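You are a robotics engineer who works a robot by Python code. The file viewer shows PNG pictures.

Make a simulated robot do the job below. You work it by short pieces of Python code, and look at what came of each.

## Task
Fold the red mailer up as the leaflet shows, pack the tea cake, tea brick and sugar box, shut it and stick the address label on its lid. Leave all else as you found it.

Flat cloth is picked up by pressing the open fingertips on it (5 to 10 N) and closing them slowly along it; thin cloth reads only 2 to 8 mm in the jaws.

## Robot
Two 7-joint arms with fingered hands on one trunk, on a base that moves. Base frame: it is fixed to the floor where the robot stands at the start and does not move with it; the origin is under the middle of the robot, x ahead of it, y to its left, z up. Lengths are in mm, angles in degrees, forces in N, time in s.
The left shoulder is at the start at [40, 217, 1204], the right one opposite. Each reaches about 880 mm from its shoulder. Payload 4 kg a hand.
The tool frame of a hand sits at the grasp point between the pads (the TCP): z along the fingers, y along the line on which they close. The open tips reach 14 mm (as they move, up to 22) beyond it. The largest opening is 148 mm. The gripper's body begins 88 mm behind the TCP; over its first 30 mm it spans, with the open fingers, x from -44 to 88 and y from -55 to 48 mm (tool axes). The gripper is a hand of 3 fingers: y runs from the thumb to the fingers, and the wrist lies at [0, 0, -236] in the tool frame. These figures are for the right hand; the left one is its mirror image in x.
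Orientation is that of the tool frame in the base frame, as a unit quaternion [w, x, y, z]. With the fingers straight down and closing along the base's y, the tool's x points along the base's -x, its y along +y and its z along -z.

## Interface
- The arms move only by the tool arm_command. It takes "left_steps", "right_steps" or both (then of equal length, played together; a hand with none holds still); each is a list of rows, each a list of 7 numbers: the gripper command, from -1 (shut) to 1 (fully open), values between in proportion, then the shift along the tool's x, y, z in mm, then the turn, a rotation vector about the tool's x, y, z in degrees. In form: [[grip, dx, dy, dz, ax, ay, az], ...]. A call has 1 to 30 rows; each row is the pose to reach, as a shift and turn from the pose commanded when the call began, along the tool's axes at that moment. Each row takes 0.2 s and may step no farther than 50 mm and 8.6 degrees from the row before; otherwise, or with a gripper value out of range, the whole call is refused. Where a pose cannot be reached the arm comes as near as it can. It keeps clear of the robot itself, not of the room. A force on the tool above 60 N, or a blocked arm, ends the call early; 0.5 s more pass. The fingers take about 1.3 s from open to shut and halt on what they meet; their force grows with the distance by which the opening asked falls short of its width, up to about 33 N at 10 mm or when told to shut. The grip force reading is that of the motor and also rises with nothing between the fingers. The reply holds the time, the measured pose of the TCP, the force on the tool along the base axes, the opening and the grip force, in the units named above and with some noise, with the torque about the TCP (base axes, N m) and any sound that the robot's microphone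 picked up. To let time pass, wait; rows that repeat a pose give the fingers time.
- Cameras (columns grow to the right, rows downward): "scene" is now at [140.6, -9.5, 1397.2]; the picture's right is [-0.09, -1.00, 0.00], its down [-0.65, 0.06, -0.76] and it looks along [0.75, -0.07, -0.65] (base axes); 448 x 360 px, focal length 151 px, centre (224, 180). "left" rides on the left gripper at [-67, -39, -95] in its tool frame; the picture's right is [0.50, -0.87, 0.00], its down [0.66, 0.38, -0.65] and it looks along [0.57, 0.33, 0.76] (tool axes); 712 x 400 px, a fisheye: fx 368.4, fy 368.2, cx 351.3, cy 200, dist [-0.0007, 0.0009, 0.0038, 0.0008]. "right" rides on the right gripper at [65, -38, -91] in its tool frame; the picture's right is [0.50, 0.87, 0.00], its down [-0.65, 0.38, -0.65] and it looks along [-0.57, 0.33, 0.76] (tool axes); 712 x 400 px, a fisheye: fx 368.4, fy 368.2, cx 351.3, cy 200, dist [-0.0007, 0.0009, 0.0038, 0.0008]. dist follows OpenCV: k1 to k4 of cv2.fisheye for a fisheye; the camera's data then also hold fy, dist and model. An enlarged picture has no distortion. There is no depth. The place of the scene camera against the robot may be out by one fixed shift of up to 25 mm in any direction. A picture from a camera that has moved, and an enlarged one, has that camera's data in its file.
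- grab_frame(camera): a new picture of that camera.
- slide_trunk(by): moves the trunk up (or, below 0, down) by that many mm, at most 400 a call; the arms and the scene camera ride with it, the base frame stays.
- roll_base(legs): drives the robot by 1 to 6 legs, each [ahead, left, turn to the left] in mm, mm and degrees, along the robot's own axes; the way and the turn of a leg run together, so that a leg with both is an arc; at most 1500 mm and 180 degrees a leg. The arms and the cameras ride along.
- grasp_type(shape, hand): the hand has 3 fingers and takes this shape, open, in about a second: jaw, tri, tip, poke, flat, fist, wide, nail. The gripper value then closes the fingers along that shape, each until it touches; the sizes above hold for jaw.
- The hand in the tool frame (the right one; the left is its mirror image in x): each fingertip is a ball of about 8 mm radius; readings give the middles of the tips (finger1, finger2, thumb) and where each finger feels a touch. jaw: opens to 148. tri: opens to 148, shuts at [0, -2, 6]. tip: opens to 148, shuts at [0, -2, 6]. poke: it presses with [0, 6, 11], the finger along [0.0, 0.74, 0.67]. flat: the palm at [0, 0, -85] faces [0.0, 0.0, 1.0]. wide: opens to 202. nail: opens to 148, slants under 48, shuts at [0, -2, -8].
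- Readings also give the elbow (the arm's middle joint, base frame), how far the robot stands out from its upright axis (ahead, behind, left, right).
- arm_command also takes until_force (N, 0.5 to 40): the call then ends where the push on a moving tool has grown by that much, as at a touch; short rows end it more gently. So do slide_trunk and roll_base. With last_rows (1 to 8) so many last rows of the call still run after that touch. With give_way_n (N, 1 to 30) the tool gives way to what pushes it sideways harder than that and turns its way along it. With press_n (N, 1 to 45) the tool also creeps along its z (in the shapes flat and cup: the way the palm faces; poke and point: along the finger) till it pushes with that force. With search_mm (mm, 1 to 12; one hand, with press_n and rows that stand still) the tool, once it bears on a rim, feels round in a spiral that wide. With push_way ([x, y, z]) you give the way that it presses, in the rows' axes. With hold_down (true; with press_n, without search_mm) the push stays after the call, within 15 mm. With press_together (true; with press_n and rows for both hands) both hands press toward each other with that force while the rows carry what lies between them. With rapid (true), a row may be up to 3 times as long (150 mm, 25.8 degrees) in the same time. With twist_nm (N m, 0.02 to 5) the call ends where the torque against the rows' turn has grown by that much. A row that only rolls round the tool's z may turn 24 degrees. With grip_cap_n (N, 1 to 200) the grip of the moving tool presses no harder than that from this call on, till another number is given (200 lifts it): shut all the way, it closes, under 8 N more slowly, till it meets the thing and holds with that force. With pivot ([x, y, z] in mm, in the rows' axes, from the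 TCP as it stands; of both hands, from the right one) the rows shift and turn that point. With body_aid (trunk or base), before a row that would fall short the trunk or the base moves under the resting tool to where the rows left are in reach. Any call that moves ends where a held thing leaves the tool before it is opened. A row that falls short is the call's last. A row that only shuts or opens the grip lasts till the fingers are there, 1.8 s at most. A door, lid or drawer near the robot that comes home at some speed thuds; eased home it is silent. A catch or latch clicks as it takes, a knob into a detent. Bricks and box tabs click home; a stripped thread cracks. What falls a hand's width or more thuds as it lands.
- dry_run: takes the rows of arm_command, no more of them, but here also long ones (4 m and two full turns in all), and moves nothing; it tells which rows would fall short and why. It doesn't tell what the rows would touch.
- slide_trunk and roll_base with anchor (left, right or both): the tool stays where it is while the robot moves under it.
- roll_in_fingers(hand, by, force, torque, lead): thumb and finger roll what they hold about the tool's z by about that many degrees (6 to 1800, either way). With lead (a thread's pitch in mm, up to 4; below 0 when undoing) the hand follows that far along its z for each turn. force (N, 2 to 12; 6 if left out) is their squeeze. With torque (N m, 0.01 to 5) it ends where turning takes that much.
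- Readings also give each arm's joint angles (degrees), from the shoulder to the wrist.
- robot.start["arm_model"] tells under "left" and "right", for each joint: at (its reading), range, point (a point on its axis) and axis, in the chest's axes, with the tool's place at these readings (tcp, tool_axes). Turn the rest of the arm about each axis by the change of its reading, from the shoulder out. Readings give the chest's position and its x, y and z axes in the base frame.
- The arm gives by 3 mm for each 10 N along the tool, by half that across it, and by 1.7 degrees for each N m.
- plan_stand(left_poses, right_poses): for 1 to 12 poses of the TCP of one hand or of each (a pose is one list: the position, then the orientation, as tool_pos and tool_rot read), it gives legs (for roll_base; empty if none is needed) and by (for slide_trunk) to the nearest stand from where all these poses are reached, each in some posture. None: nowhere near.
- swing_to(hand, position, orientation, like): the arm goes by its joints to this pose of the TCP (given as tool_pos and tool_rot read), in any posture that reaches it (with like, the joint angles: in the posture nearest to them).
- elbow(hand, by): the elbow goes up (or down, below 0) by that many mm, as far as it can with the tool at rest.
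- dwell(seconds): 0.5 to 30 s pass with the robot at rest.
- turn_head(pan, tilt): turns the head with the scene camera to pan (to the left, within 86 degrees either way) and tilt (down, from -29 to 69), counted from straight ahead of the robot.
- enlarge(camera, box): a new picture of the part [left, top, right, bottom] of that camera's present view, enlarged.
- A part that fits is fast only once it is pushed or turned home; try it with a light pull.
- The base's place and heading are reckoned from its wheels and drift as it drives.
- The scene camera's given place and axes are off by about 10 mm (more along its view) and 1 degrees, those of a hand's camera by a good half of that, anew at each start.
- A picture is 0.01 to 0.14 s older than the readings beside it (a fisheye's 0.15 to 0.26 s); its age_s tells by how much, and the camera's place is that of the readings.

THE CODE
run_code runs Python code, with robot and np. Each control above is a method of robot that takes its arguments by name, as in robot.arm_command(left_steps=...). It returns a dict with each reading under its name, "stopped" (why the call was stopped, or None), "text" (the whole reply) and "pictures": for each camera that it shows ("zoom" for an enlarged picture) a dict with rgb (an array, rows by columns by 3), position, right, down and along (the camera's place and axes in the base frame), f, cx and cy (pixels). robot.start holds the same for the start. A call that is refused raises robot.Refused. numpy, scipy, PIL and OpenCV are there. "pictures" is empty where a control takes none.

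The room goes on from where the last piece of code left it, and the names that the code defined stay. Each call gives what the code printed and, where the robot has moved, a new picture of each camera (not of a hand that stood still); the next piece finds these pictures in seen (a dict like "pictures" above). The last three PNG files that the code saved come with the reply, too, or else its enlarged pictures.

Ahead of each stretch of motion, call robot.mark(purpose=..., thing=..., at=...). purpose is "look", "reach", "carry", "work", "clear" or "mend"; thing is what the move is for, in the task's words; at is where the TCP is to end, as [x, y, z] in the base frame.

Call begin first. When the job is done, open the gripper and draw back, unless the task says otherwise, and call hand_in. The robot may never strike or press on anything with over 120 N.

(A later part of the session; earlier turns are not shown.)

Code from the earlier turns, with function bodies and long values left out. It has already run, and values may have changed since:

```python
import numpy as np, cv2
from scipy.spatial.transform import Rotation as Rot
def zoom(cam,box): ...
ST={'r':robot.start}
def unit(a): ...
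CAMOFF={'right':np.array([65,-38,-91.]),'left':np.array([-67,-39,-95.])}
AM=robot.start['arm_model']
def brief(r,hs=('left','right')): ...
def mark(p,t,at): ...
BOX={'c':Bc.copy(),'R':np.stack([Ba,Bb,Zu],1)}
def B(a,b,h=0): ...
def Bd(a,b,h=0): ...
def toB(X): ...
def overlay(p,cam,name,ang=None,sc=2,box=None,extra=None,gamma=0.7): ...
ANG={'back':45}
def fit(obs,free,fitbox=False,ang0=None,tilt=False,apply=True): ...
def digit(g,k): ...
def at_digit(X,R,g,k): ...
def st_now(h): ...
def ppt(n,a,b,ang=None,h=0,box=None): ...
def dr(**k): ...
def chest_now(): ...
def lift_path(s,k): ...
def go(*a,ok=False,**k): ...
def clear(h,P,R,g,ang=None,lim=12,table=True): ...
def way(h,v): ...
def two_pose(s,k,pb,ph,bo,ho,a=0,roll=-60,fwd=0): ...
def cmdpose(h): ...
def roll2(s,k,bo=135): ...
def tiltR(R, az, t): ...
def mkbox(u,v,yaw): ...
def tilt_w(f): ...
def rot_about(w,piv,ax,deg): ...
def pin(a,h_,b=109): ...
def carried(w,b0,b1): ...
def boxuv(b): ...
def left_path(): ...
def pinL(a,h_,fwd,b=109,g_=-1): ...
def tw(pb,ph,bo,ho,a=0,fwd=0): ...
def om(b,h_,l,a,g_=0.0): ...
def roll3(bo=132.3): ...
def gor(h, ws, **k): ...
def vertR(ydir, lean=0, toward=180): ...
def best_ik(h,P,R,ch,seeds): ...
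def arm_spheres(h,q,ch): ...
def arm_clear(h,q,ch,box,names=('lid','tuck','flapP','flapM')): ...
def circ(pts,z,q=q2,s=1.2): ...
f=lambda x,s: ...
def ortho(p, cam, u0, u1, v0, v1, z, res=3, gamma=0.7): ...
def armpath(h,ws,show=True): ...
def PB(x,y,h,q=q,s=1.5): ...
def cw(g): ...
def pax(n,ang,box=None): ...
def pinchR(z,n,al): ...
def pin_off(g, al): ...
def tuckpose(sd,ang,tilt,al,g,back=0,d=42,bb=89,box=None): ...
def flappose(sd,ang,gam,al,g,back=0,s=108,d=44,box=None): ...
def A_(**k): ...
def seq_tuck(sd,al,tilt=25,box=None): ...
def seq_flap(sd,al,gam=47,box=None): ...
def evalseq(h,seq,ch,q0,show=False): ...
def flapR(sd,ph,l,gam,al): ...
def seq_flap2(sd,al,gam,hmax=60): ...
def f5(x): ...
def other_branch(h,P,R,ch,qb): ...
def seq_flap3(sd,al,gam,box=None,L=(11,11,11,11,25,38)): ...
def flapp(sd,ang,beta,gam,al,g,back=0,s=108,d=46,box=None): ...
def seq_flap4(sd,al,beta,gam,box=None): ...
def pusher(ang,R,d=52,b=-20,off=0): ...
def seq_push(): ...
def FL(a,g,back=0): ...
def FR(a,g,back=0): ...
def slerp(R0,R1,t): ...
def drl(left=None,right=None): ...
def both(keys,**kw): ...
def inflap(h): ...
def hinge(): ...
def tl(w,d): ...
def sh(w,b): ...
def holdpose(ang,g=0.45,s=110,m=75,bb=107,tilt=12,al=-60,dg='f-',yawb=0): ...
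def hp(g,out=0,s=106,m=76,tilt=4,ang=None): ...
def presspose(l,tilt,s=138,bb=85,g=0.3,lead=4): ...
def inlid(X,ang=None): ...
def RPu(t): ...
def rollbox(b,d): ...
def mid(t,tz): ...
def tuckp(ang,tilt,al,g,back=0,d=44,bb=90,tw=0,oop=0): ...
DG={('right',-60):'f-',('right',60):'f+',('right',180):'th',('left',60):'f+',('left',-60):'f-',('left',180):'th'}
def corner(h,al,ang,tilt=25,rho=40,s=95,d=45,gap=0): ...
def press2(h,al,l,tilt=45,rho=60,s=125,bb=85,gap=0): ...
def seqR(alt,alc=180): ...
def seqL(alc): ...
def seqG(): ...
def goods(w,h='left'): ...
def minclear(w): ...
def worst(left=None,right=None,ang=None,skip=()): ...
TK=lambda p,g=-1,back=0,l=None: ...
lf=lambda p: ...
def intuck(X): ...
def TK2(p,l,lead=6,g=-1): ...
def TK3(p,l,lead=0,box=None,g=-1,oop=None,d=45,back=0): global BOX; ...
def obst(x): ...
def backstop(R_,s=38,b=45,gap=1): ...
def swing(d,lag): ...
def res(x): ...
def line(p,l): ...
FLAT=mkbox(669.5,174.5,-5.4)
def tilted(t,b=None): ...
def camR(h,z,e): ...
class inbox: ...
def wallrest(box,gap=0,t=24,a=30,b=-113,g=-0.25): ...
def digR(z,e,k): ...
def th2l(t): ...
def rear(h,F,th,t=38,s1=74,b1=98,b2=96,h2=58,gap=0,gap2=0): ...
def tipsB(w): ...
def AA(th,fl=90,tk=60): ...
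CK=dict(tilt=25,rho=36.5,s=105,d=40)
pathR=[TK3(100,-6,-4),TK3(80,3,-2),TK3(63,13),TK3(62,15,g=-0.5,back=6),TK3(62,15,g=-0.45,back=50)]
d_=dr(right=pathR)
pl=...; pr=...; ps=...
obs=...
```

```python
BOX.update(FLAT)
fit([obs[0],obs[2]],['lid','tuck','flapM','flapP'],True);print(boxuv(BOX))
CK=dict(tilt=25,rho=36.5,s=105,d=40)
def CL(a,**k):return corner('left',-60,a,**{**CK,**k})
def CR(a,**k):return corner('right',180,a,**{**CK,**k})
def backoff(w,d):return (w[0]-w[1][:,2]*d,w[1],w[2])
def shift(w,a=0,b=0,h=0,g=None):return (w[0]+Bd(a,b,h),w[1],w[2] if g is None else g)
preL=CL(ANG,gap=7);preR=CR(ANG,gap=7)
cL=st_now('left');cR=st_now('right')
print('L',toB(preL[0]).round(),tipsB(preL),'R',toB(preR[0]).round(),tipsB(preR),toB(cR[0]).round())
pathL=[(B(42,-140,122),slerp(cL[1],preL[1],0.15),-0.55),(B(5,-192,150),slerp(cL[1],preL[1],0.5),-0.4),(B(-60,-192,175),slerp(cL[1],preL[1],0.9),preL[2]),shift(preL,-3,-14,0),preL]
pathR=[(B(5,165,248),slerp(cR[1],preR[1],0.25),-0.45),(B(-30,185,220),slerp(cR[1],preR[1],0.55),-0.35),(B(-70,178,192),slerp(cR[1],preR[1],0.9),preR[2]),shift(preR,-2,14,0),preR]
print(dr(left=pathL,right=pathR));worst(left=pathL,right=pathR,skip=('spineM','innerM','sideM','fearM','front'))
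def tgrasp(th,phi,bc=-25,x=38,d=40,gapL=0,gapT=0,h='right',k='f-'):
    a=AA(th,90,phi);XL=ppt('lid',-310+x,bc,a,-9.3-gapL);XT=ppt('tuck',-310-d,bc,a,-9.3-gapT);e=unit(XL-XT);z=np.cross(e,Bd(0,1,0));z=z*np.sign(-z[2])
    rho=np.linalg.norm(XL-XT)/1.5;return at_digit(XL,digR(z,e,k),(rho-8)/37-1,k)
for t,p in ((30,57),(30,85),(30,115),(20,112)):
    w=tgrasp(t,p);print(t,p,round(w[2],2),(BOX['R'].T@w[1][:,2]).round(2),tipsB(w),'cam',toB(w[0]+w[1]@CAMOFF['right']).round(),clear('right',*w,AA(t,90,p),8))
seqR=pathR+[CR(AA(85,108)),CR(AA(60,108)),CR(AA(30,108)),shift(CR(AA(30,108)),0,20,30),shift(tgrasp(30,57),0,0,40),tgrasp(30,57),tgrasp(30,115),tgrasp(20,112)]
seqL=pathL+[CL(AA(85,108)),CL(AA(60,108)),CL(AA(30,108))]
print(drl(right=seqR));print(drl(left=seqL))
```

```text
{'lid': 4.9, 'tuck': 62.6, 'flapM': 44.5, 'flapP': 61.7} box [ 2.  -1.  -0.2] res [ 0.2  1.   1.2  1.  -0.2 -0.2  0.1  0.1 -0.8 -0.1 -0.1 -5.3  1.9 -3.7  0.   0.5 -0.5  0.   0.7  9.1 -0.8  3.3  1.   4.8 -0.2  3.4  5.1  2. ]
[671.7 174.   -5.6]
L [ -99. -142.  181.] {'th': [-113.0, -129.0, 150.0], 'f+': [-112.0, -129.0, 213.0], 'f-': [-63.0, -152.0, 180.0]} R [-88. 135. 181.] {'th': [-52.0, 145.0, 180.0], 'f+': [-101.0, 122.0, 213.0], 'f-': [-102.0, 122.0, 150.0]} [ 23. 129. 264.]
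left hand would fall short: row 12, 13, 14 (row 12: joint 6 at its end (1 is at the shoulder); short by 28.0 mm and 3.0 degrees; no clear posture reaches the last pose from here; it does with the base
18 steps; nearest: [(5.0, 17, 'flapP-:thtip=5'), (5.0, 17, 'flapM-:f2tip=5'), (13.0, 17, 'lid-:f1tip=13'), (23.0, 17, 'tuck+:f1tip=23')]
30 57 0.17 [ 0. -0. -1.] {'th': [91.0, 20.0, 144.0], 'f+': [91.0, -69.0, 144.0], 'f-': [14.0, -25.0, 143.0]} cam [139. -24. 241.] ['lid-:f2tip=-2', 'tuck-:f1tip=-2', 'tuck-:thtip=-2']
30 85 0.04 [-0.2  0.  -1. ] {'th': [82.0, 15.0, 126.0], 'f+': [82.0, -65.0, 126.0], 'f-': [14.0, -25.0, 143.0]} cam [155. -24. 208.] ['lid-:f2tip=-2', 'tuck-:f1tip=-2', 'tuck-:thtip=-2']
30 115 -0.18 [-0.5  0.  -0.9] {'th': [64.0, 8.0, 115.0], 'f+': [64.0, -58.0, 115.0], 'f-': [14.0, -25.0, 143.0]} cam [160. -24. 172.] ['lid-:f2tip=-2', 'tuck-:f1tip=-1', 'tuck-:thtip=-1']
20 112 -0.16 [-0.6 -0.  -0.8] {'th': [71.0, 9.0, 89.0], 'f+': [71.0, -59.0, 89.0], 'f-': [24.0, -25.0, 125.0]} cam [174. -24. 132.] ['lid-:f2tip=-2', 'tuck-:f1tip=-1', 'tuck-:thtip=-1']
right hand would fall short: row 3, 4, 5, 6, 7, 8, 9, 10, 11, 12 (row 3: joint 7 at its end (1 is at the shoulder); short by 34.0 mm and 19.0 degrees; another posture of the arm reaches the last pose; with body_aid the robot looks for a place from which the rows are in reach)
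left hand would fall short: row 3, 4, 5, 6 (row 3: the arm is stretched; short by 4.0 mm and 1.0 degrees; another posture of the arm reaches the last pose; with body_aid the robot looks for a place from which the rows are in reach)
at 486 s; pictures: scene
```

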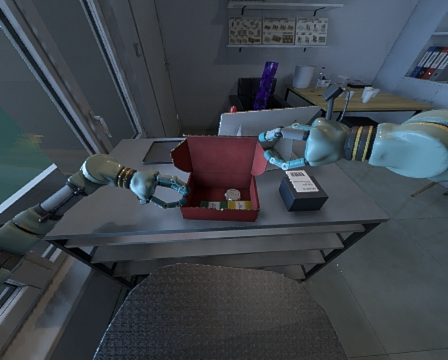

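```python
def dense(ws,step=12):
    out=[]
    for w0_,w1_ in zip(ws[:-1],ws[1:]):
        n=int(max(1,np.ceil(np.degrees(Rot.from_matrix(w0_[1].T@w1_[1]).magnitude())/step),np.ceil(np.linalg.norm(w0_[0]-w1_[0])/50)))
        out+=[(w0_[0]+(w1_[0]-w0_[0])*k/n,slerp(w0_[1],w1_[1],k/n)) for k in range(1,n+1)]
    return out
ch=chest_now();qR=ST['r']['right_joint angles'];qL=ST['r']['left_joint angles']
for al in (180,-60):
  for tl in (25,10):
    k=dict(tilt=tl,rho=49/1.5/np.cos(np.radians(tl)))
    C_=lambda a,**kk:corner('right',al,a,**{**CK,**k,**kk})
    ws=[cR,C_(ANG,gap=7),C_(AA(85,108)),C_(AA(60,108)),C_(AA(30,108))]
    e=evalseq('right',dense(ws),ch,qR);print('R',al,tl,e[:5],[q_.round().tolist() for q_ in e[5][6::3]],e[5][-1].round())
for tl in (25,15,5):
    k=dict(tilt=tl,rho=49/1.5/np.cos(np.radians(tl)))
    ws=[cL,CL(ANG,gap=7,**k),CL(AA(85,108),**k),CL(AA(60,108),**k),CL(AA(30,108),**k)]
    e=evalseq('left',dense(ws),ch,qL);print('L',tl,e[:5],[q_.round().tolist() for q_ in e[5][3::3]])
```

```text
R 180 25 (np.float64(69.9), 2, -190, 907, 103) [[55.0, 25.0, -24.0, 72.0, -90.0, 100.0, -170.0], [55.0, 32.0, -34.0, 93.0, -90.0, 84.0, -170.0], [75.0, 49.0, -76.0, 116.0, -90.0, 43.0, -170.0]] [  96.   50. -108.  122.  -90.   18. -170.]
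R 180 10 (np.float64(59.5), 2, -200, 889, 96) [[50.0, 26.0, -24.0, 82.0, -90.0, 89.0, -170.0], [48.0, 37.0, -33.0, 104.0, -90.0, 68.0, -170.0], [82.0, 56.0, -97.0, 123.0, -90.0, 9.0, -170.0]] [  82.   56.  -97.  123.  -90.    9. -170.]
R -60 25 (np.float64(16.3), 9, -98, 977, 152) [[80.0, 21.0, -73.0, 31.0, -70.0, 129.0, -117.0], [78.0, 19.0, -74.0, 36.0, -67.0, 126.0, -120.0], [72.0, 32.0, -66.0, 68.0, -67.0, 100.0, -119.0]] [  66.   39.  -63.   85.  -71.   85. -123.]
R -60 10 (np.float64(0.0), 21, -205, 922, 110) [[72.0, 27.0, -63.0, 43.0, -60.0, 110.0, -97.0], [64.0, 34.0, -56.0, 70.0, -59.0, 90.0, -98.0], [56.0, 39.0, -52.0, 84.0, -64.0, 80.0, -117.0]] [  52.   41.  -50.   89.  -65.   77. -124.]
L 25 (np.float64(18.6), 2, 643, 923, 162) [[81.0, 22.0, -83.0, 12.0, -83.0, 162.0, -23.0], [78.0, 32.0, -78.0, 44.0, -61.0, 125.0, -0.0], [73.0, 44.0, -71.0, 72.0, -60.0, 99.0, -3.0]]
L 15 (np.float64(0.3), 18, 643, 903, 145) [[76.0, 26.0, -58.0, 20.0, -87.0, 145.0, -3.0], [60.0, 34.0, -41.0, 60.0, -77.0, 112.0, 23.0], [51.0, 40.0, -35.0, 79.0, -79.0, 101.0, 9.0]]
L 5 (np.float64(0.0), 48, 648, 872, 112) [[62.0, 36.0, -39.0, 50.0, -75.0, 112.0, 31.0], [51.0, 38.0, -32.0, 73.0, -72.0, 96.0, 35.0], [42.0, 41.0, -27.0, 86.0, -74.0, 90.0, 14.0]]
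at 486 s; pictures: none, as the robot has not moved
```

```python
def tgrasp(th,phi,bc=-25,x=38,d=40,gapL=0,gapT=0,k='f-',on='lid'):
    a=AA(th,90,phi);XL=ppt('lid',-310+x,bc,a,-9.3-gapL);XT=ppt('tuck',-310-d,bc,a,-9.3-gapT);e=unit(XL-XT);z=np.cross(e,Bd(0,1,0));z=z*np.sign(-z[2])
    rho=np.linalg.norm(XL-XT)/1.5
    return at_digit(XL if on=='lid' else XT,digR(z,e if on=='lid' else -e,k),(rho-8)/37-1,k)
k15=dict(tilt=15,rho=49/1.5/np.cos(np.radians(15)))
for h,q0,c0 in (('right',[52,41,-50,89,-65,77,-124],corner('right',-60,AA(30,108),**{**CK,**k15})),('left',[51,40,-35,79,-79,101,9],CL(AA(30,108),**k15))):
    bc=-20 if h=='right' else 20
    for k in ('th','f+','f-'):
        for on in ('lid','tuck'):
            T_=lambda t,p:tgrasp(t,p,bc,k=k,on=on)
            ws=[c0,shift(T_(30,57),0,0,30),T_(30,57),T_(30,115),T_(20,112)]
            e=evalseq(h,dense(ws),ch,q0);w=ws[2]
            print(h,k,on,'rot',round(np.degrees(Rot.from_matrix(c0[1].T@w[1]).magnitude())),'cam',toB(w[0]+w[1]@CAMOFF[h]).round(),e[:5],e[5][-6].round(),e[5][-1].round())
```

```text
right th lid rot 139 cam [ 26.  45. 240.] (np.float64(0.0), 13, -47, 943, 127) [ 101.    4.  -79.   90. -124.  127.   41.] [ 106.    2. -102.  122. -151.  110.   85.]
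right th tuck rot 91 cam [ 76. -85. 240.] (np.float64(0.0), 19, -48, 967, 111) [ 109.    4.  -92.   84. -106.  111. -139.] [ 110.    2. -104.  119. -145.  103.  -93.]
right f+ lid rot 77 cam [ 27. -85. 240.] (np.float64(0.0), 18, -40, 967, 111) [ 109.    5.  -90.   90. -106.  111.  -73.] [ 110.    1. -106.  122. -146.  103.  -29.]
right f+ tuck rot 174 cam [ 76.  46. 240.] (np.float64(88.6), 2, 104, 948, 117) [ 152.  -11. -145.  122. -102.    8. -170.] [ 147.  -21. -139.  120. -115.   38. -170.]
right f- lid rot 129 cam [139. -19. 241.] (np.float64(24.9), 2, 7, 957, 110) [ 123.    6. -107.  102.  -90.   82. -170.] [ 126.   -6. -120.  122. -131.   76. -130.]
right f- tuck rot 99 cam [-37. -20. 239.] (np.float64(0.0), 17, -51, 955, 115) [ 107.    4.  -89.   84. -111.  115.  -20.] [ 108.    2. -103.  119. -147.  105.   24.]
left th lid rot 77 cam [ 25. -47. 244.] (np.float64(0.0), 11, 622, 927, 129) [ 100.   15.  -78.  100. -123.  129.   43.] [ 106.   12. -104.  131. -153.  112.   87.]
left th tuck rot 174 cam [ 77.  87. 244.] (np.float64(0.0), 13, 603, 917, 141) [ 103.   15.  -83.   94. -119.  124. -140.] [ 107.   13. -103.  129. -151.  111.  -96.]
left f+ lid rot 139 cam [141.  20. 245.] (np.float64(23.3), 2, 639, 899, 145) [  93.   13.  -69.  100. -140.  145.  153.] [  90.   16.  -81.  124. -162.  134.  170.]
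left f+ tuck rot 91 cam [-39.  20. 243.] (np.float64(0.0), 13, 612, 931, 125) [ 102.   15.  -82.   94. -120.  125.  -20.] [ 107.   13. -102.  129. -151.  111.   24.]
left f- lid rot 129 cam [ 25.  87. 244.] (np.float64(0.0), 12, 608, 924, 125) [ 102.   16.  -81.  100. -118.  124.  -75.] [ 107.   11. -105.  131. -152.  111.  -31.]
left f- tuck rot 99 cam [ 77. -47. 244.] (np.float64(0.0), 11, 628, 913, 134) [  97.   14.  -75.   94. -131.  134.   94.] [ 106.   13. -101.  129. -153.  113.  142.]
at 486 s; pictures: none, as the robot has not moved
```

```python
ANG.update(lid=5,tuck=59,flapM=44.5,flapP=62.5);BOX.update(mkbox(671,174,-5.5))
def CC(h,a,tl,extra=0,**k):return corner(h,-60,a,**{**dict(s=105,d=40,tilt=tl,rho=(49+extra)/1.5/np.cos(np.radians(tl))),**k})
preL=CC('left',ANG,6,5,gap=7);preR=CC('right',ANG,6,5,gap=7)
print('L',toB(preL[0]).round(),tipsB(preL),'R',toB(preR[0]).round(),tipsB(preR))
pathL=[(B(42,-140,122),slerp(cL[1],preL[1],0.15),-0.55),(B(5,-194,150),slerp(cL[1],preL[1],0.5),-0.4),(B(-60,-196,175),slerp(cL[1],preL[1],0.9),preL[2]),shift(preL,-3,-14,0),preL]
pathR=[(B(8,160,250),slerp(cR[1],preR[1],0.2),-0.45),(B(-25,185,222),slerp(cR[1],preR[1],0.55),-0.35),(B(-66,182,194),slerp(cR[1],preR[1],0.9),preR[2]),shift(preR,-2,14,0),preR]
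print(dr(left=pathL,right=pathR));worst(left=pathL,right=pathR,skip=('spineM','innerM','sideM','fearM','front'))
fold=[(A_(lid=6,flapM=65,flapP=80),7,5),(A_(lid=8,flapM=88,flapP=98),9,4),(A_(lid=10,flapM=108,flapP=108),10,1),(AA(62,108),15,0),(AA(45,108),17,0),(AA(30,108),18,0)]
for h,pa in (('left',pathL),('right',pathR)):
    ws=[CC(h,*f_) for f_ in fold]
    for f_,w in zip(fold,ws):print(h,[c for c in clear(h,*w,f_[0],15)])
    print(drl(**{h:pa+ws+([shift(ws[-1],0,20,30),shift(tgrasp(30,57,-20,k='f+'),0,0,30),tgrasp(30,57,-20,k='f+'),tgrasp(30,115,-20,k='f+'),tgrasp(20,112,-20,k='f+')] if h=='right' else [])}))
```

```text
L [ -99. -154.  181.] {'th': [-118.0, -146.0, 150.0], 'f+': [-116.0, -146.0, 213.0], 'f-': [-63.0, -152.0, 180.0]} R [-88. 147. 181.] {'th': [-104.0, 139.0, 213.0], 'f+': [-106.0, 139.0, 150.0], 'f-': [-51.0, 145.0, 180.0]}
every row is in reach
17 steps; nearest: [(5.0, 16, 'flapM-:f2tip=5'), (5.0, 16, 'flapP-:f2tip=5')]
left ['flapM-:f2tip=-2']
left ['lid-:f1tip=3', 'lid-:thtip=3', 'flapM-:f1tip=4', 'flapM-:f2tip=-2', 'flapM-:thtip=4']
left ['lid-:f1tip=-2', 'lid-:thtip=-2', 'tuck+:f12=12', 'flapM+:f12=4', 'flapM-:f2tip=-2', 'flapM+:th2=4']
left ['lid-:f1tip=-3', 'lid-:thtip=-3', 'tuck+:f12=12', 'flapM+:f12=6', 'flapM-:f2tip=-2', 'flapM+:th2=6']
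left ['lid-:f1tip=-3', 'lid-:thtip=-3', 'tuck+:f12=11', 'flapM+:f12=8', 'flapM-:f2tip=-2', 'flapM+:th2=8']
left ['lid-:f1tip=-3', 'lid-:thtip=-3', 'tuck+:f12=11', 'fearM-:f22=10', 'sideM-:f22=5', 'spineM-:f22=4', 'innerM+:f22=5', 'flapM+:f12=8', 'flapM-:f2tip=-2', 'flapM+:th2=8']
every row is in reach
right ['lid-:f1tip=8', 'lid-:thtip=8', 'flapP-:f1tip=8', 'flapP-:f2tip=-2', 'flapP-:thtip=8']
right ['lid-:f1tip=1', 'lid-:thtip=1', 'tuck+:th2=13', 'flapP+:f12=4', 'flapP-:f2tip=-2', 'flapP+:th2=4']
right ['lid-:f1tip=-2', 'lid-:thtip=-2', 'tuck+:th2=12', 'flapP+:f12=4', 'flapP-:f2tip=-2', 'flapP+:th2=4']
right ['lid-:f1tip=-3', 'lid-:thtip=-3', 'tuck+:th2=12', 'flapP+:f12=6', 'flapP-:f2tip=-2', 'flapP+:th2=6']
right ['lid-:f1tip=-3', 'lid-:thtip=-3', 'tuck+:th2=11', 'flapP+:f12=8', 'flapP-:f2tip=-2', 'flapP+:th2=8']
right ['lid-:f1tip=-3', 'lid-:thtip=-3', 'tuck+:th2=11', 'fearP-:f22=10', 'sideP-:f22=5', 'spineP-:f22=4', 'innerP+:f22=5', 'flapP+:f12=8', 'flapP-:f2tip=-2', 'flapP+:th2=8']
every row is in reach
at 486 s; pictures: scene
```

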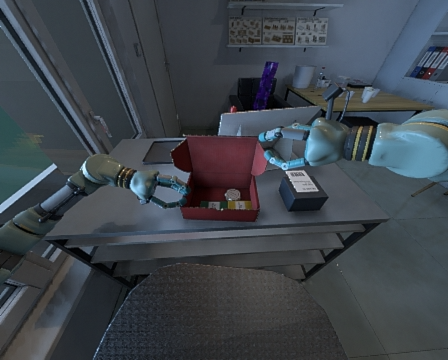

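```python
pathL2=[shift(cL,0,-1,17)]+pathL;pathR2=[(cR[0]+(pathR[0][0]-cR[0])*0.5,slerp(cR[1],pathR[0][1],0.5),-0.45)]+pathR
d_=dr(left=pathL2,right=pathR2);print(d_)
if 'every row' in d_:
    mark('reach','side flaps of the mailer lid',preR[0])
    r=go(left=pathL2,right=pathR2,vmax=30,wmax=7,hold=2);brief(r)
    ps=zoom('scene',[150,95,300,225]);pl=robot.grab_frame(camera='left')['pictures']['left'];pr=robot.grab_frame(camera='right')['pictures']['right']
    overlay(ps,'scene','s.png');overlay(pl,'left','l.png');overlay(pr,'right','r.png')
```

```text
every row is in reach
left pos [837.7 126.4 984. ] uv [785.  318.5 984. ] F [ 0.5  0.2 -0.5] w 55.9 gf 0.0 elb [549. 574. 966.] q [ 63.  36. -41.  51. -74. 112.  30.]
right pos [ 728.9 -154.9  986.3] uv [744.9  19.5 986.3] F [ 0.1 -0.8 -0.4] w 54.7 gf 0.0 elb [ 464. -233.  991.] q [ 72.  33. -66.  54. -50.  97. -90.]
t 491.3 stopped None ['left_mean force: [0.0, 0.05, -0.07]', 'right_mean force: [0.02, 0.22, 0.22]', "left joints allow a turn about the tool's z of: [200.0, -150.0]", "right joints allow a turn about the tool's z of: [300.0, -80.0]", 'stops so far: 1, the hardest at 86 N']
left pos [837.7 126.4 984. ] uv [785.  318.5 984. ] F [ 0.5  0.2 -0.5] w 55.9 gf 0.0 elb [549. 574. 966.] q [ 63.  36. -41.  51. -74. 112.  30.]
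right pos [ 728.9 -154.9  986.3] uv [744.9  19.5 986.3] F [ 0.1 -0.8 -0.4] w 54.7 gf 0.0 elb [ 464. -233.  991.] q [ 72.  33. -66.  54. -50.  97. -90.]
t 491.3 stopped None ['left_mean force: [0.0, 0.05, -0.07]', 'right_mean force: [0.02, 0.22, 0.22]', "left joints allow a turn about the tool's z of: [200.0, -150.0]", "right joints allow a turn about the tool's z of: [300.0, -80.0]", 'stops so far: 1, the hardest at 86 N']
at 491 s; pictures: scene, right, left, s.png, l.png, r.png
```

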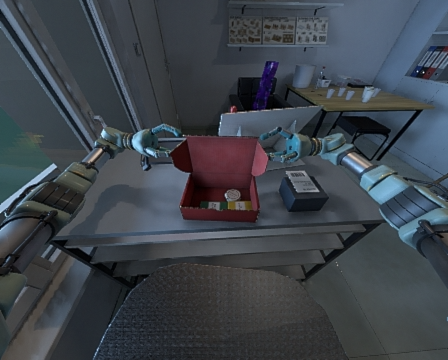

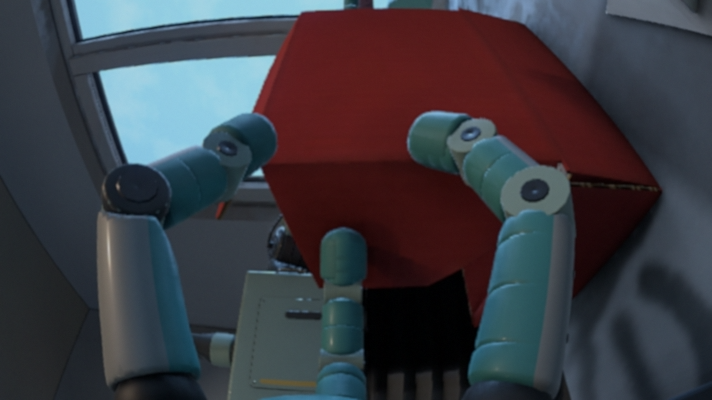

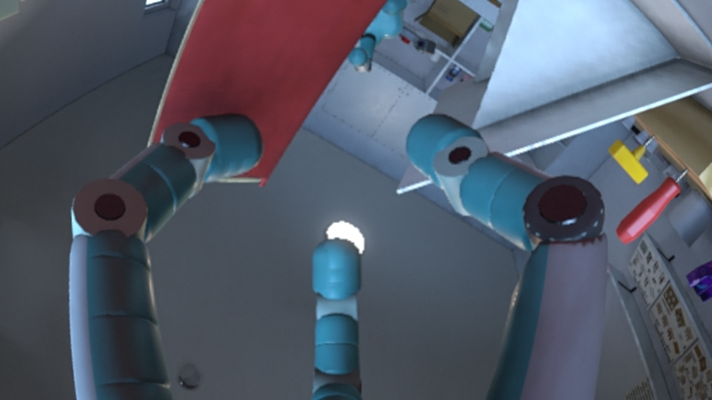

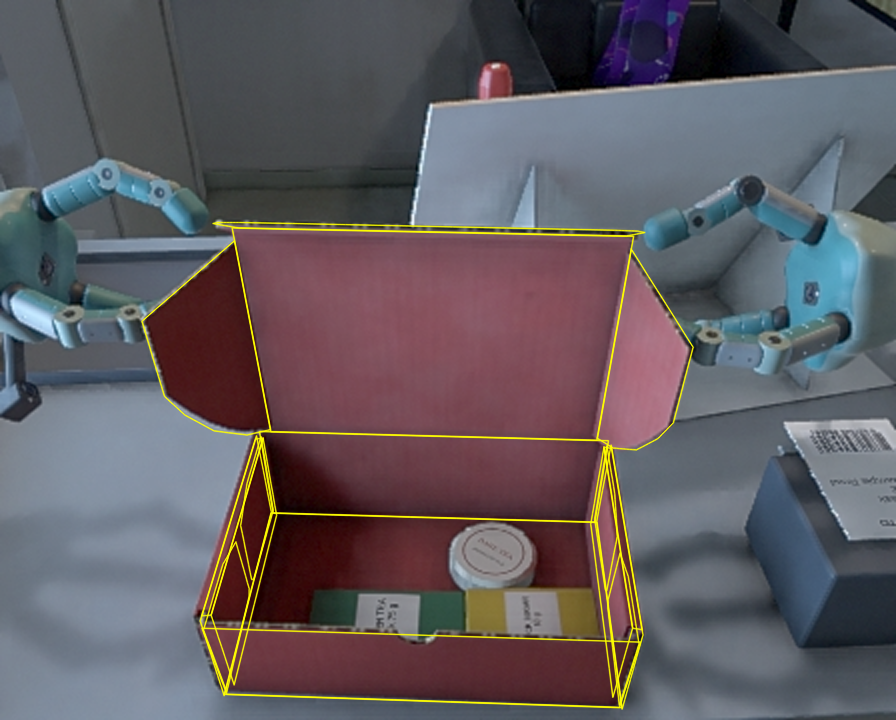

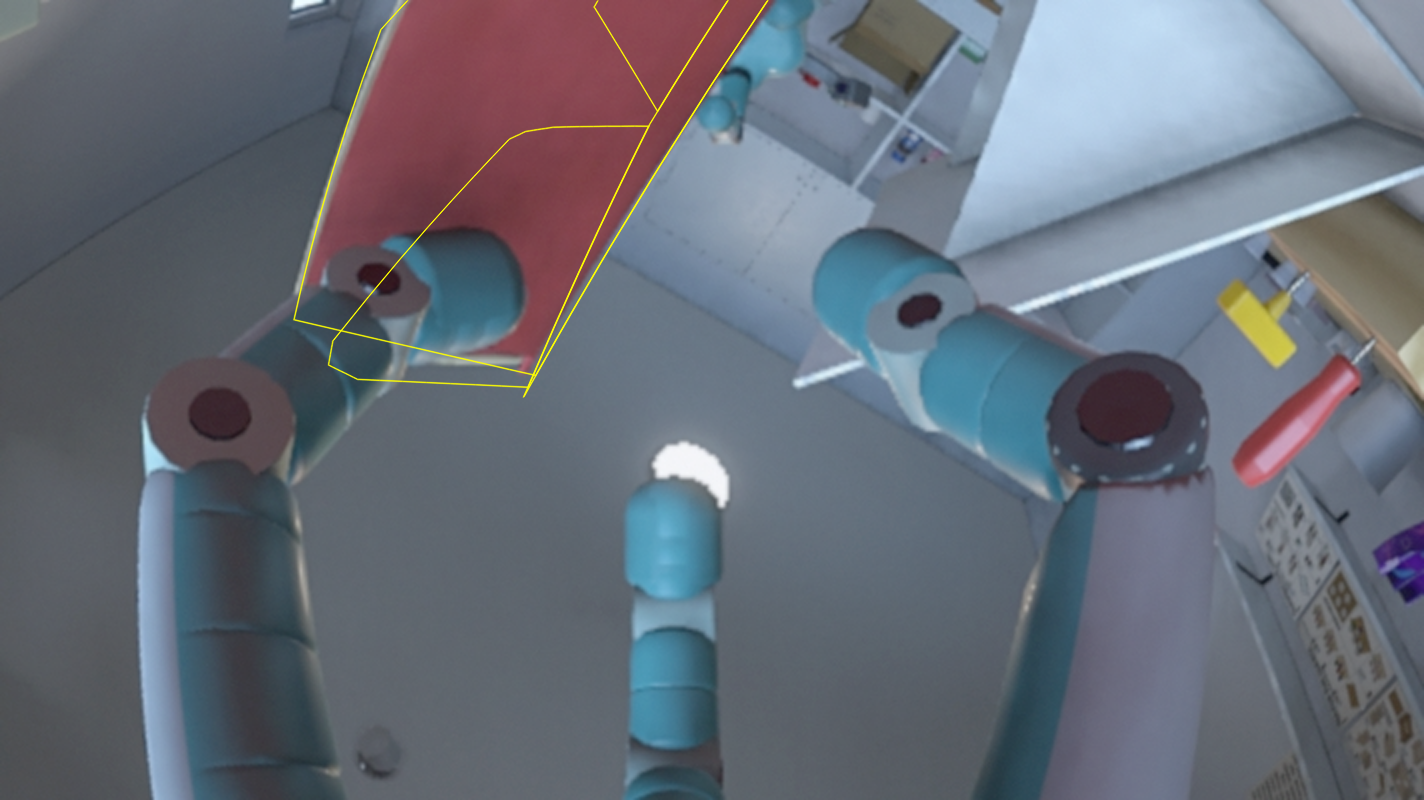

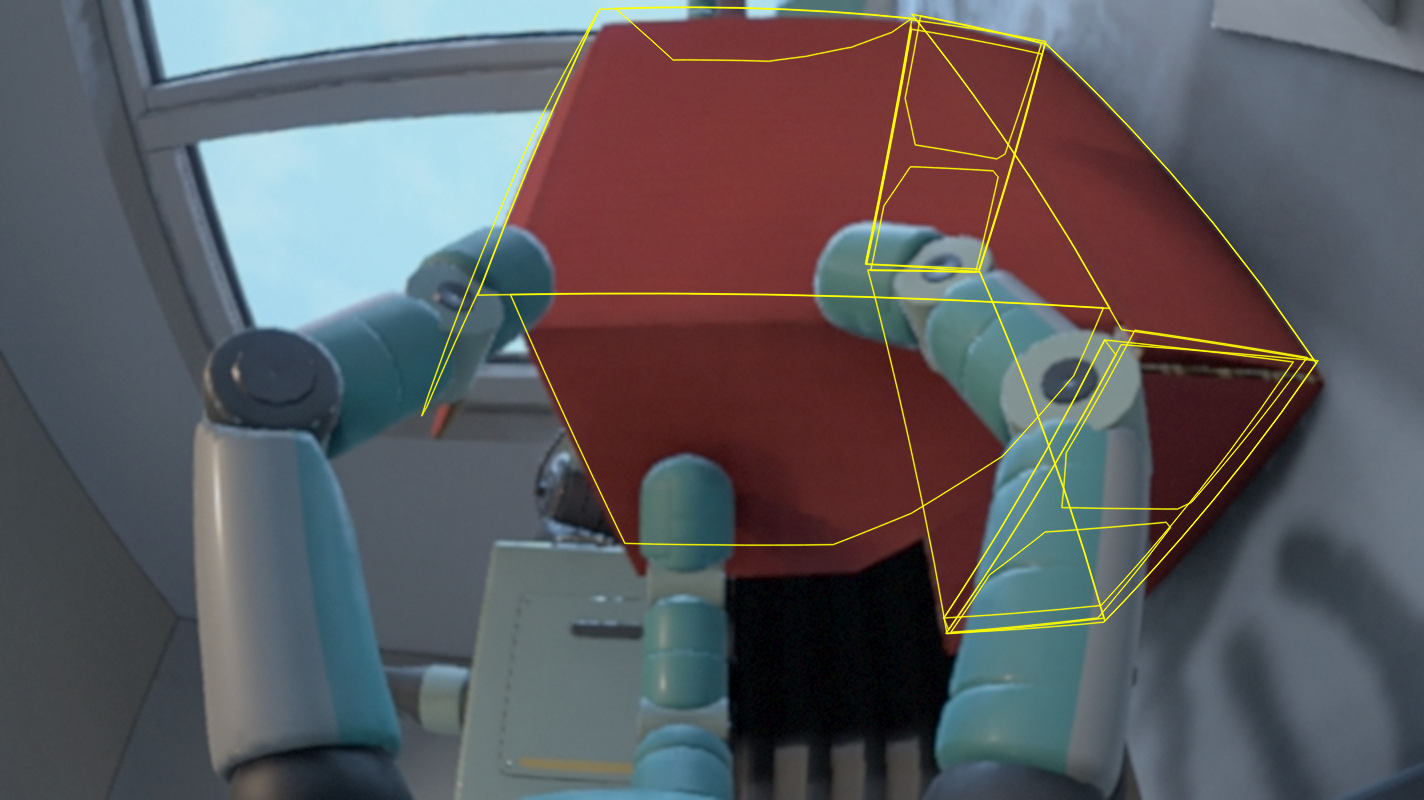

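```python
fold=[(A_(lid=5,flapM=45,flapP=63),6,5),(A_(lid=6,flapM=66,flapP=81),7,5),(A_(lid=8,flapM=89,flapP=99),9,4),(A_(lid=11,flapM=109,flapP=108),10,1.5)]
pL=[CC('left',*f_) for f_ in fold];pR=[CC('right',*f_) for f_ in fold]
d_=dr(left=pL,right=pR);print(d_)
if 'every row' in d_:
    mark('work','side flaps of the mailer lid',pR[-1][0])
    r=go(left=pL,right=pR,vmax=8,wmax=4,hold=2);brief(r)
    ANG.update(lid=11,flapM=104,flapP=103)
    ps=zoom('scene',[150,95,300,225]);pl=robot.grab_frame(camera='left')['pictures']['left'];pr=robot.grab_frame(camera='right')['pictures']['right']
    overlay(ps,'scene','s.png');overlay(pl,'left','l.png');overlay(pr,'right','r.png')
```

```text
every row is in reach
left pos [786.   96.  982.9] uv [741.9 276.8 982.9] F [0.  2.6 0. ] w 52.5 gf 0.0 elb [536. 576. 941.] q [ 58.  37. -38.  66. -72. 104.  34.]
right pos [ 716.3 -111.1  984. ] uv [722.4  59.2 984. ] F [-0.7 -1.4  0.8] w 50.8 gf 0.1 elb [ 464. -231.  986.] q [ 70.  32. -65.  62. -51.  92. -91.]
t 494.0 stopped None ['left_mean force: [0.87, 2.1, 0.12]', 'left_touch: [[-28.9, 17.7, 15.1], -, -]', 'right_mean force: [-0.43, -1.63, 0.25]', 'right_touch: [-, [-30.6, 15.3, 14.9], -]', "left joints allow a turn about the tool's z of: [200.0, -140.0]", "right joints allow a turn about the tool's z of: [300.0, -80.0]", 'stops so far: 1, the hardest at 86 N']
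left pos [786.   96.  982.9] uv [741.9 276.8 982.9] F [0.  2.6 0. ] w 52.5 gf 0.0 elb [536. 576. 941.] q [ 58.  37. -38.  66. -72. 104.  34.]
right pos [ 716.3 -111.1  984. ] uv [722.4  59.2 984. ] F [-0.7 -1.4  0.8] w 50.8 gf 0.1 elb [ 464. -231.  986.] q [ 70.  32. -65.  62. -51.  92. -91.]
t 494.0 stopped None ['left_mean force: [0.87, 2.1, 0.12]', 'left_touch: [[-28.9, 17.7, 15.1], -, -]', 'right_mean force: [-0.43, -1.63, 0.25]', 'right_touch: [-, [-30.6, 15.3, 14.9], -]', "left joints allow a turn about the tool's z of: [200.0, -140.0]", "right joints allow a turn about the tool's z of: [300.0, -80.0]", 'stops so far: 1, the hardest at 86 N']
at 494 s; pictures: scene, right, left, s.png, l.png, r.png
```

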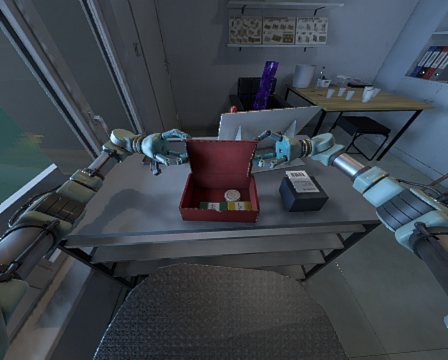

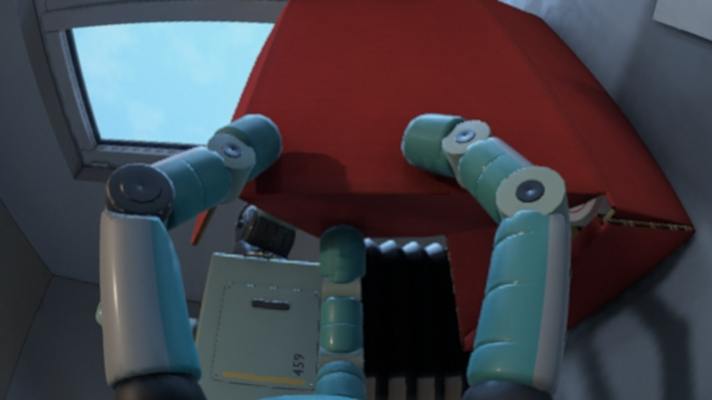

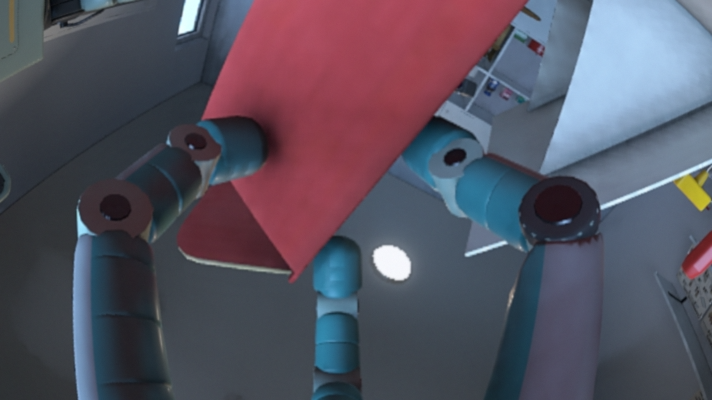

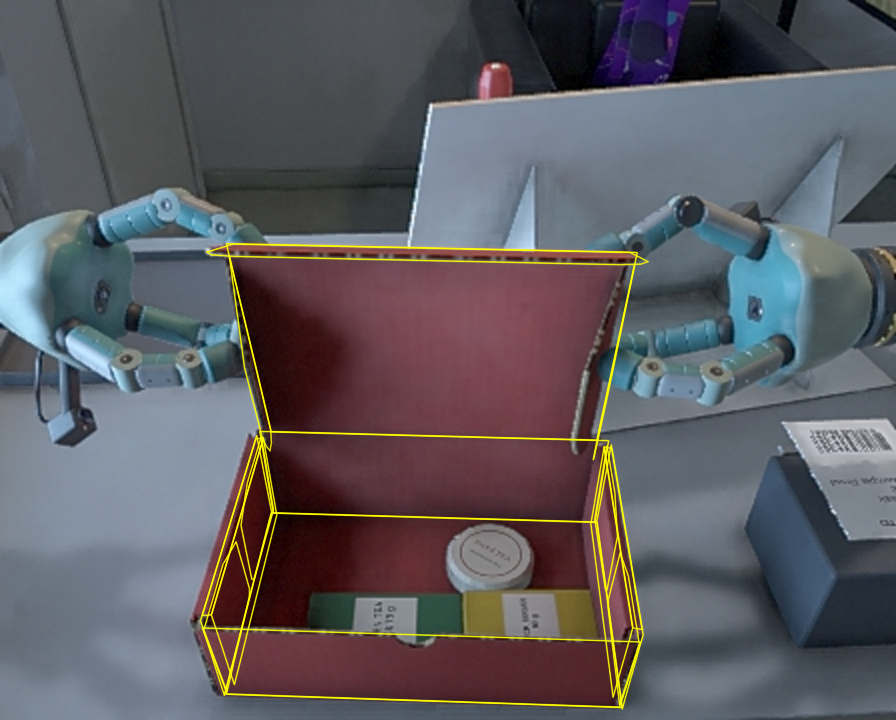

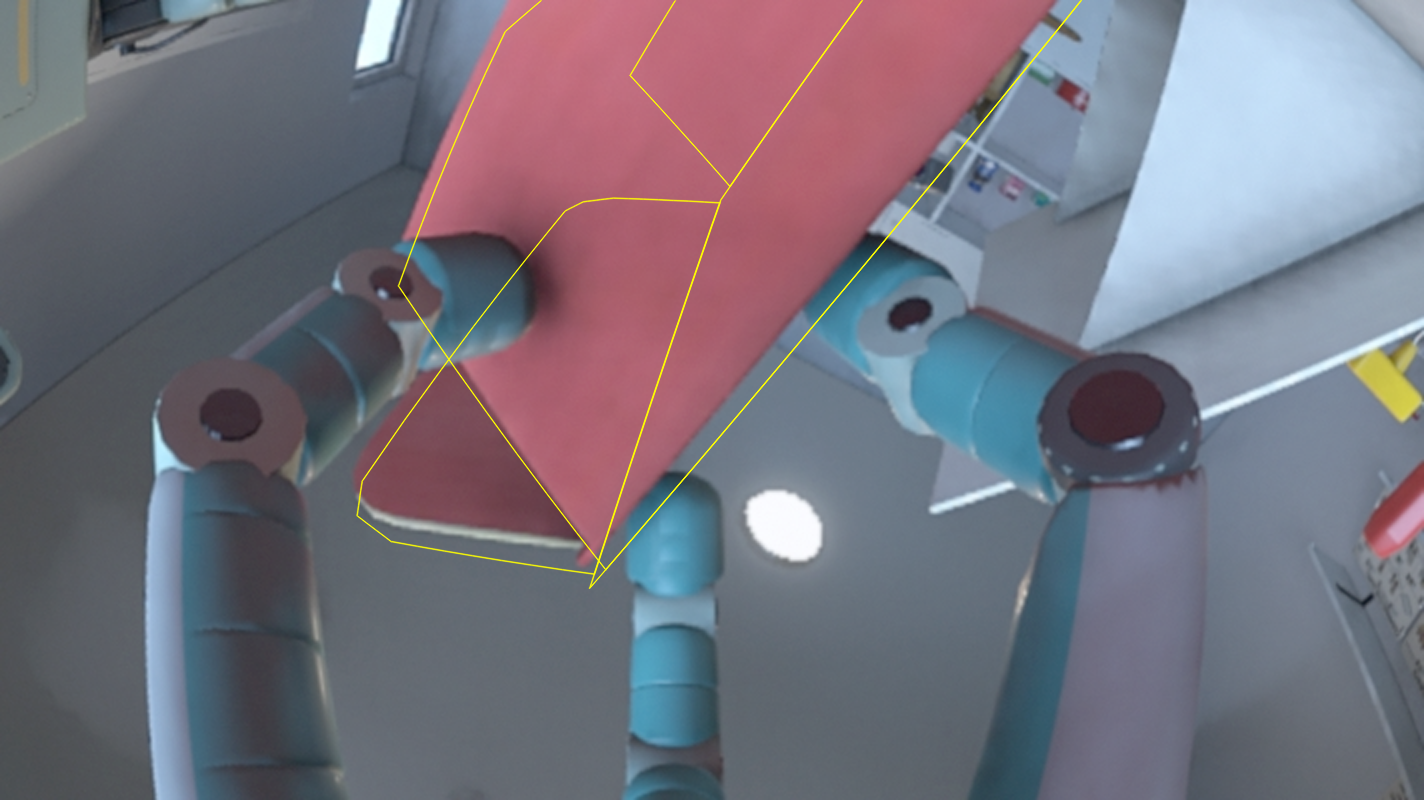

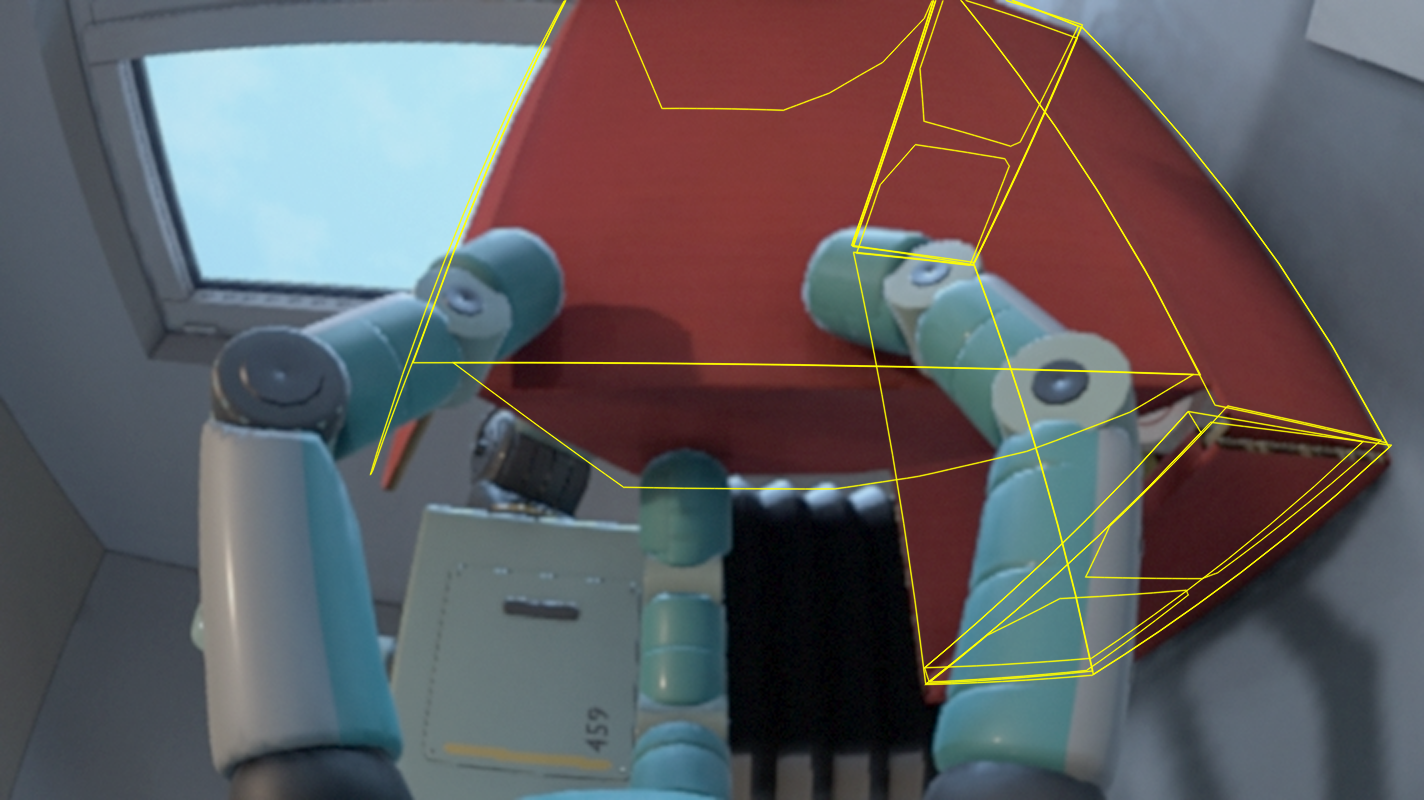

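```python
def A2(th,m,p):return A_(lid=th2l(th),flapM=m,flapP=p)
cl=[(A2(72,108,104),12,0),(A2(60,107,102),14,-0.5),(A2(48,106,101),16,-0.5),(A2(38,103,99),17,-0.5),(A2(30,100,97),19,-0.5)]
pL=[CC('left',*f_) for f_ in cl];pR=[CC('right',*f_) for f_ in cl]
d_=dr(left=pL,right=pR);print(d_,[c for c in clear('left',*pL[-1],cl[-1][0],12)],[c for c in clear('right',*pR[-1],cl[-1][0],12)])
if 'every row' in d_:
    mark('work','lid of the mailer',pR[-1][0])
    r=go(left=pL,right=pR,vmax=10,wmax=4.5,hold=2);brief(r)
    ANG.update(lid=th2l(31),flapM=97,flapP=102)
    ps=zoom('scene',[150,95,300,225]);pl=robot.grab_frame(camera='left')['pictures']['left'];pr=robot.grab_frame(camera='right')['pictures']['right']
    overlay(ps,'scene','s.png');overlay(pl,'left','l.png');overlay(pr,'right','r.png')
```

```text
every row is in reach ['lid-:f1tip=-3', 'lid-:thtip=-3', 'tuck+:f12=11', 'fearM-:f22=10', 'sideM-:f22=6', 'spineM-:f22=5', 'innerM+:f22=6', 'flapM+:f12=5', 'flapM-:f2tip=-2', 'flapM+:th2=5'] ['lid-:f1tip=-3', 'lid-:thtip=-3', 'tuck+:th2=12', 'fearP-:f22=11', 'sideP-:f22=7', 'spineP-:f22=5', 'innerP+:f22=7', 'flapP+:f12=4', 'flapP-:f2tip=-2', 'flapP+:th2=4']
left pos [715.9 119.4 927.1] uv [668.2 283.2 927.1] F [-0.5  0.4  1.2] w 52.0 gf 0.0 elb [487. 625. 914.] q [ 47.  45. -34.  91. -81.  95.  -3.]
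right pos [645.3 -89.4 928.2] uv [648.3  63.7 928.2] F [ 0.4 -1.1  1. ] w 52.0 gf 0.0 elb [ 412. -281.  968.] q [  64.   43.  -62.   88.  -64.   79. -125.]
t 497.3 stopped None ['left_mean force: [-0.3, 0.61, 1.77]', 'left_touch: [[-30.9, 12.4, 14.4], [26.2, 19.8, 11.9], -]', 'right_mean force: [-0.66, -0.33, -0.26]', 'right_touch: [-, [-29.1, 16.1, 15.4], [-6.3, -30.8, 8.4]]', "left joints allow a turn about the tool's z of: [170.0, -180.0]", "right joints allow a turn about the tool's z of: [350.0, -50.0]", 'stops so far: 1, the hardest at 86 N']
left pos [715.9 119.4 927.1] uv [668.2 283.2 927.1] F [-0.5  0.4  1.2] w 52.0 gf 0.0 elb [487. 625. 914.] q [ 47.  45. -34.  91. -81.  95.  -3.]
right pos [645.3 -89.4 928.2] uv [648.3  63.7 928.2] F [ 0.4 -1.1  1. ] w 52.0 gf 0.0 elb [ 412. -281.  968.] q [  64.   43.  -62.   88.  -64.   79. -125.]
t 497.3 stopped None ['left_mean force: [-0.3, 0.61, 1.77]', 'left_touch: [[-30.9, 12.4, 14.4], [26.2, 19.8, 11.9], -]', 'right_mean force: [-0.66, -0.33, -0.26]', 'right_touch: [-, [-29.1, 16.1, 15.4], [-6.3, -30.8, 8.4]]', "left joints allow a turn about the tool's z of: [170.0, -180.0]", "right joints allow a turn about the tool's z of: [350.0, -50.0]", 'stops so far: 1, the hardest at 86 N']
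at 497 s; pictures: scene, right, left, s.png, l.png, r.png
```

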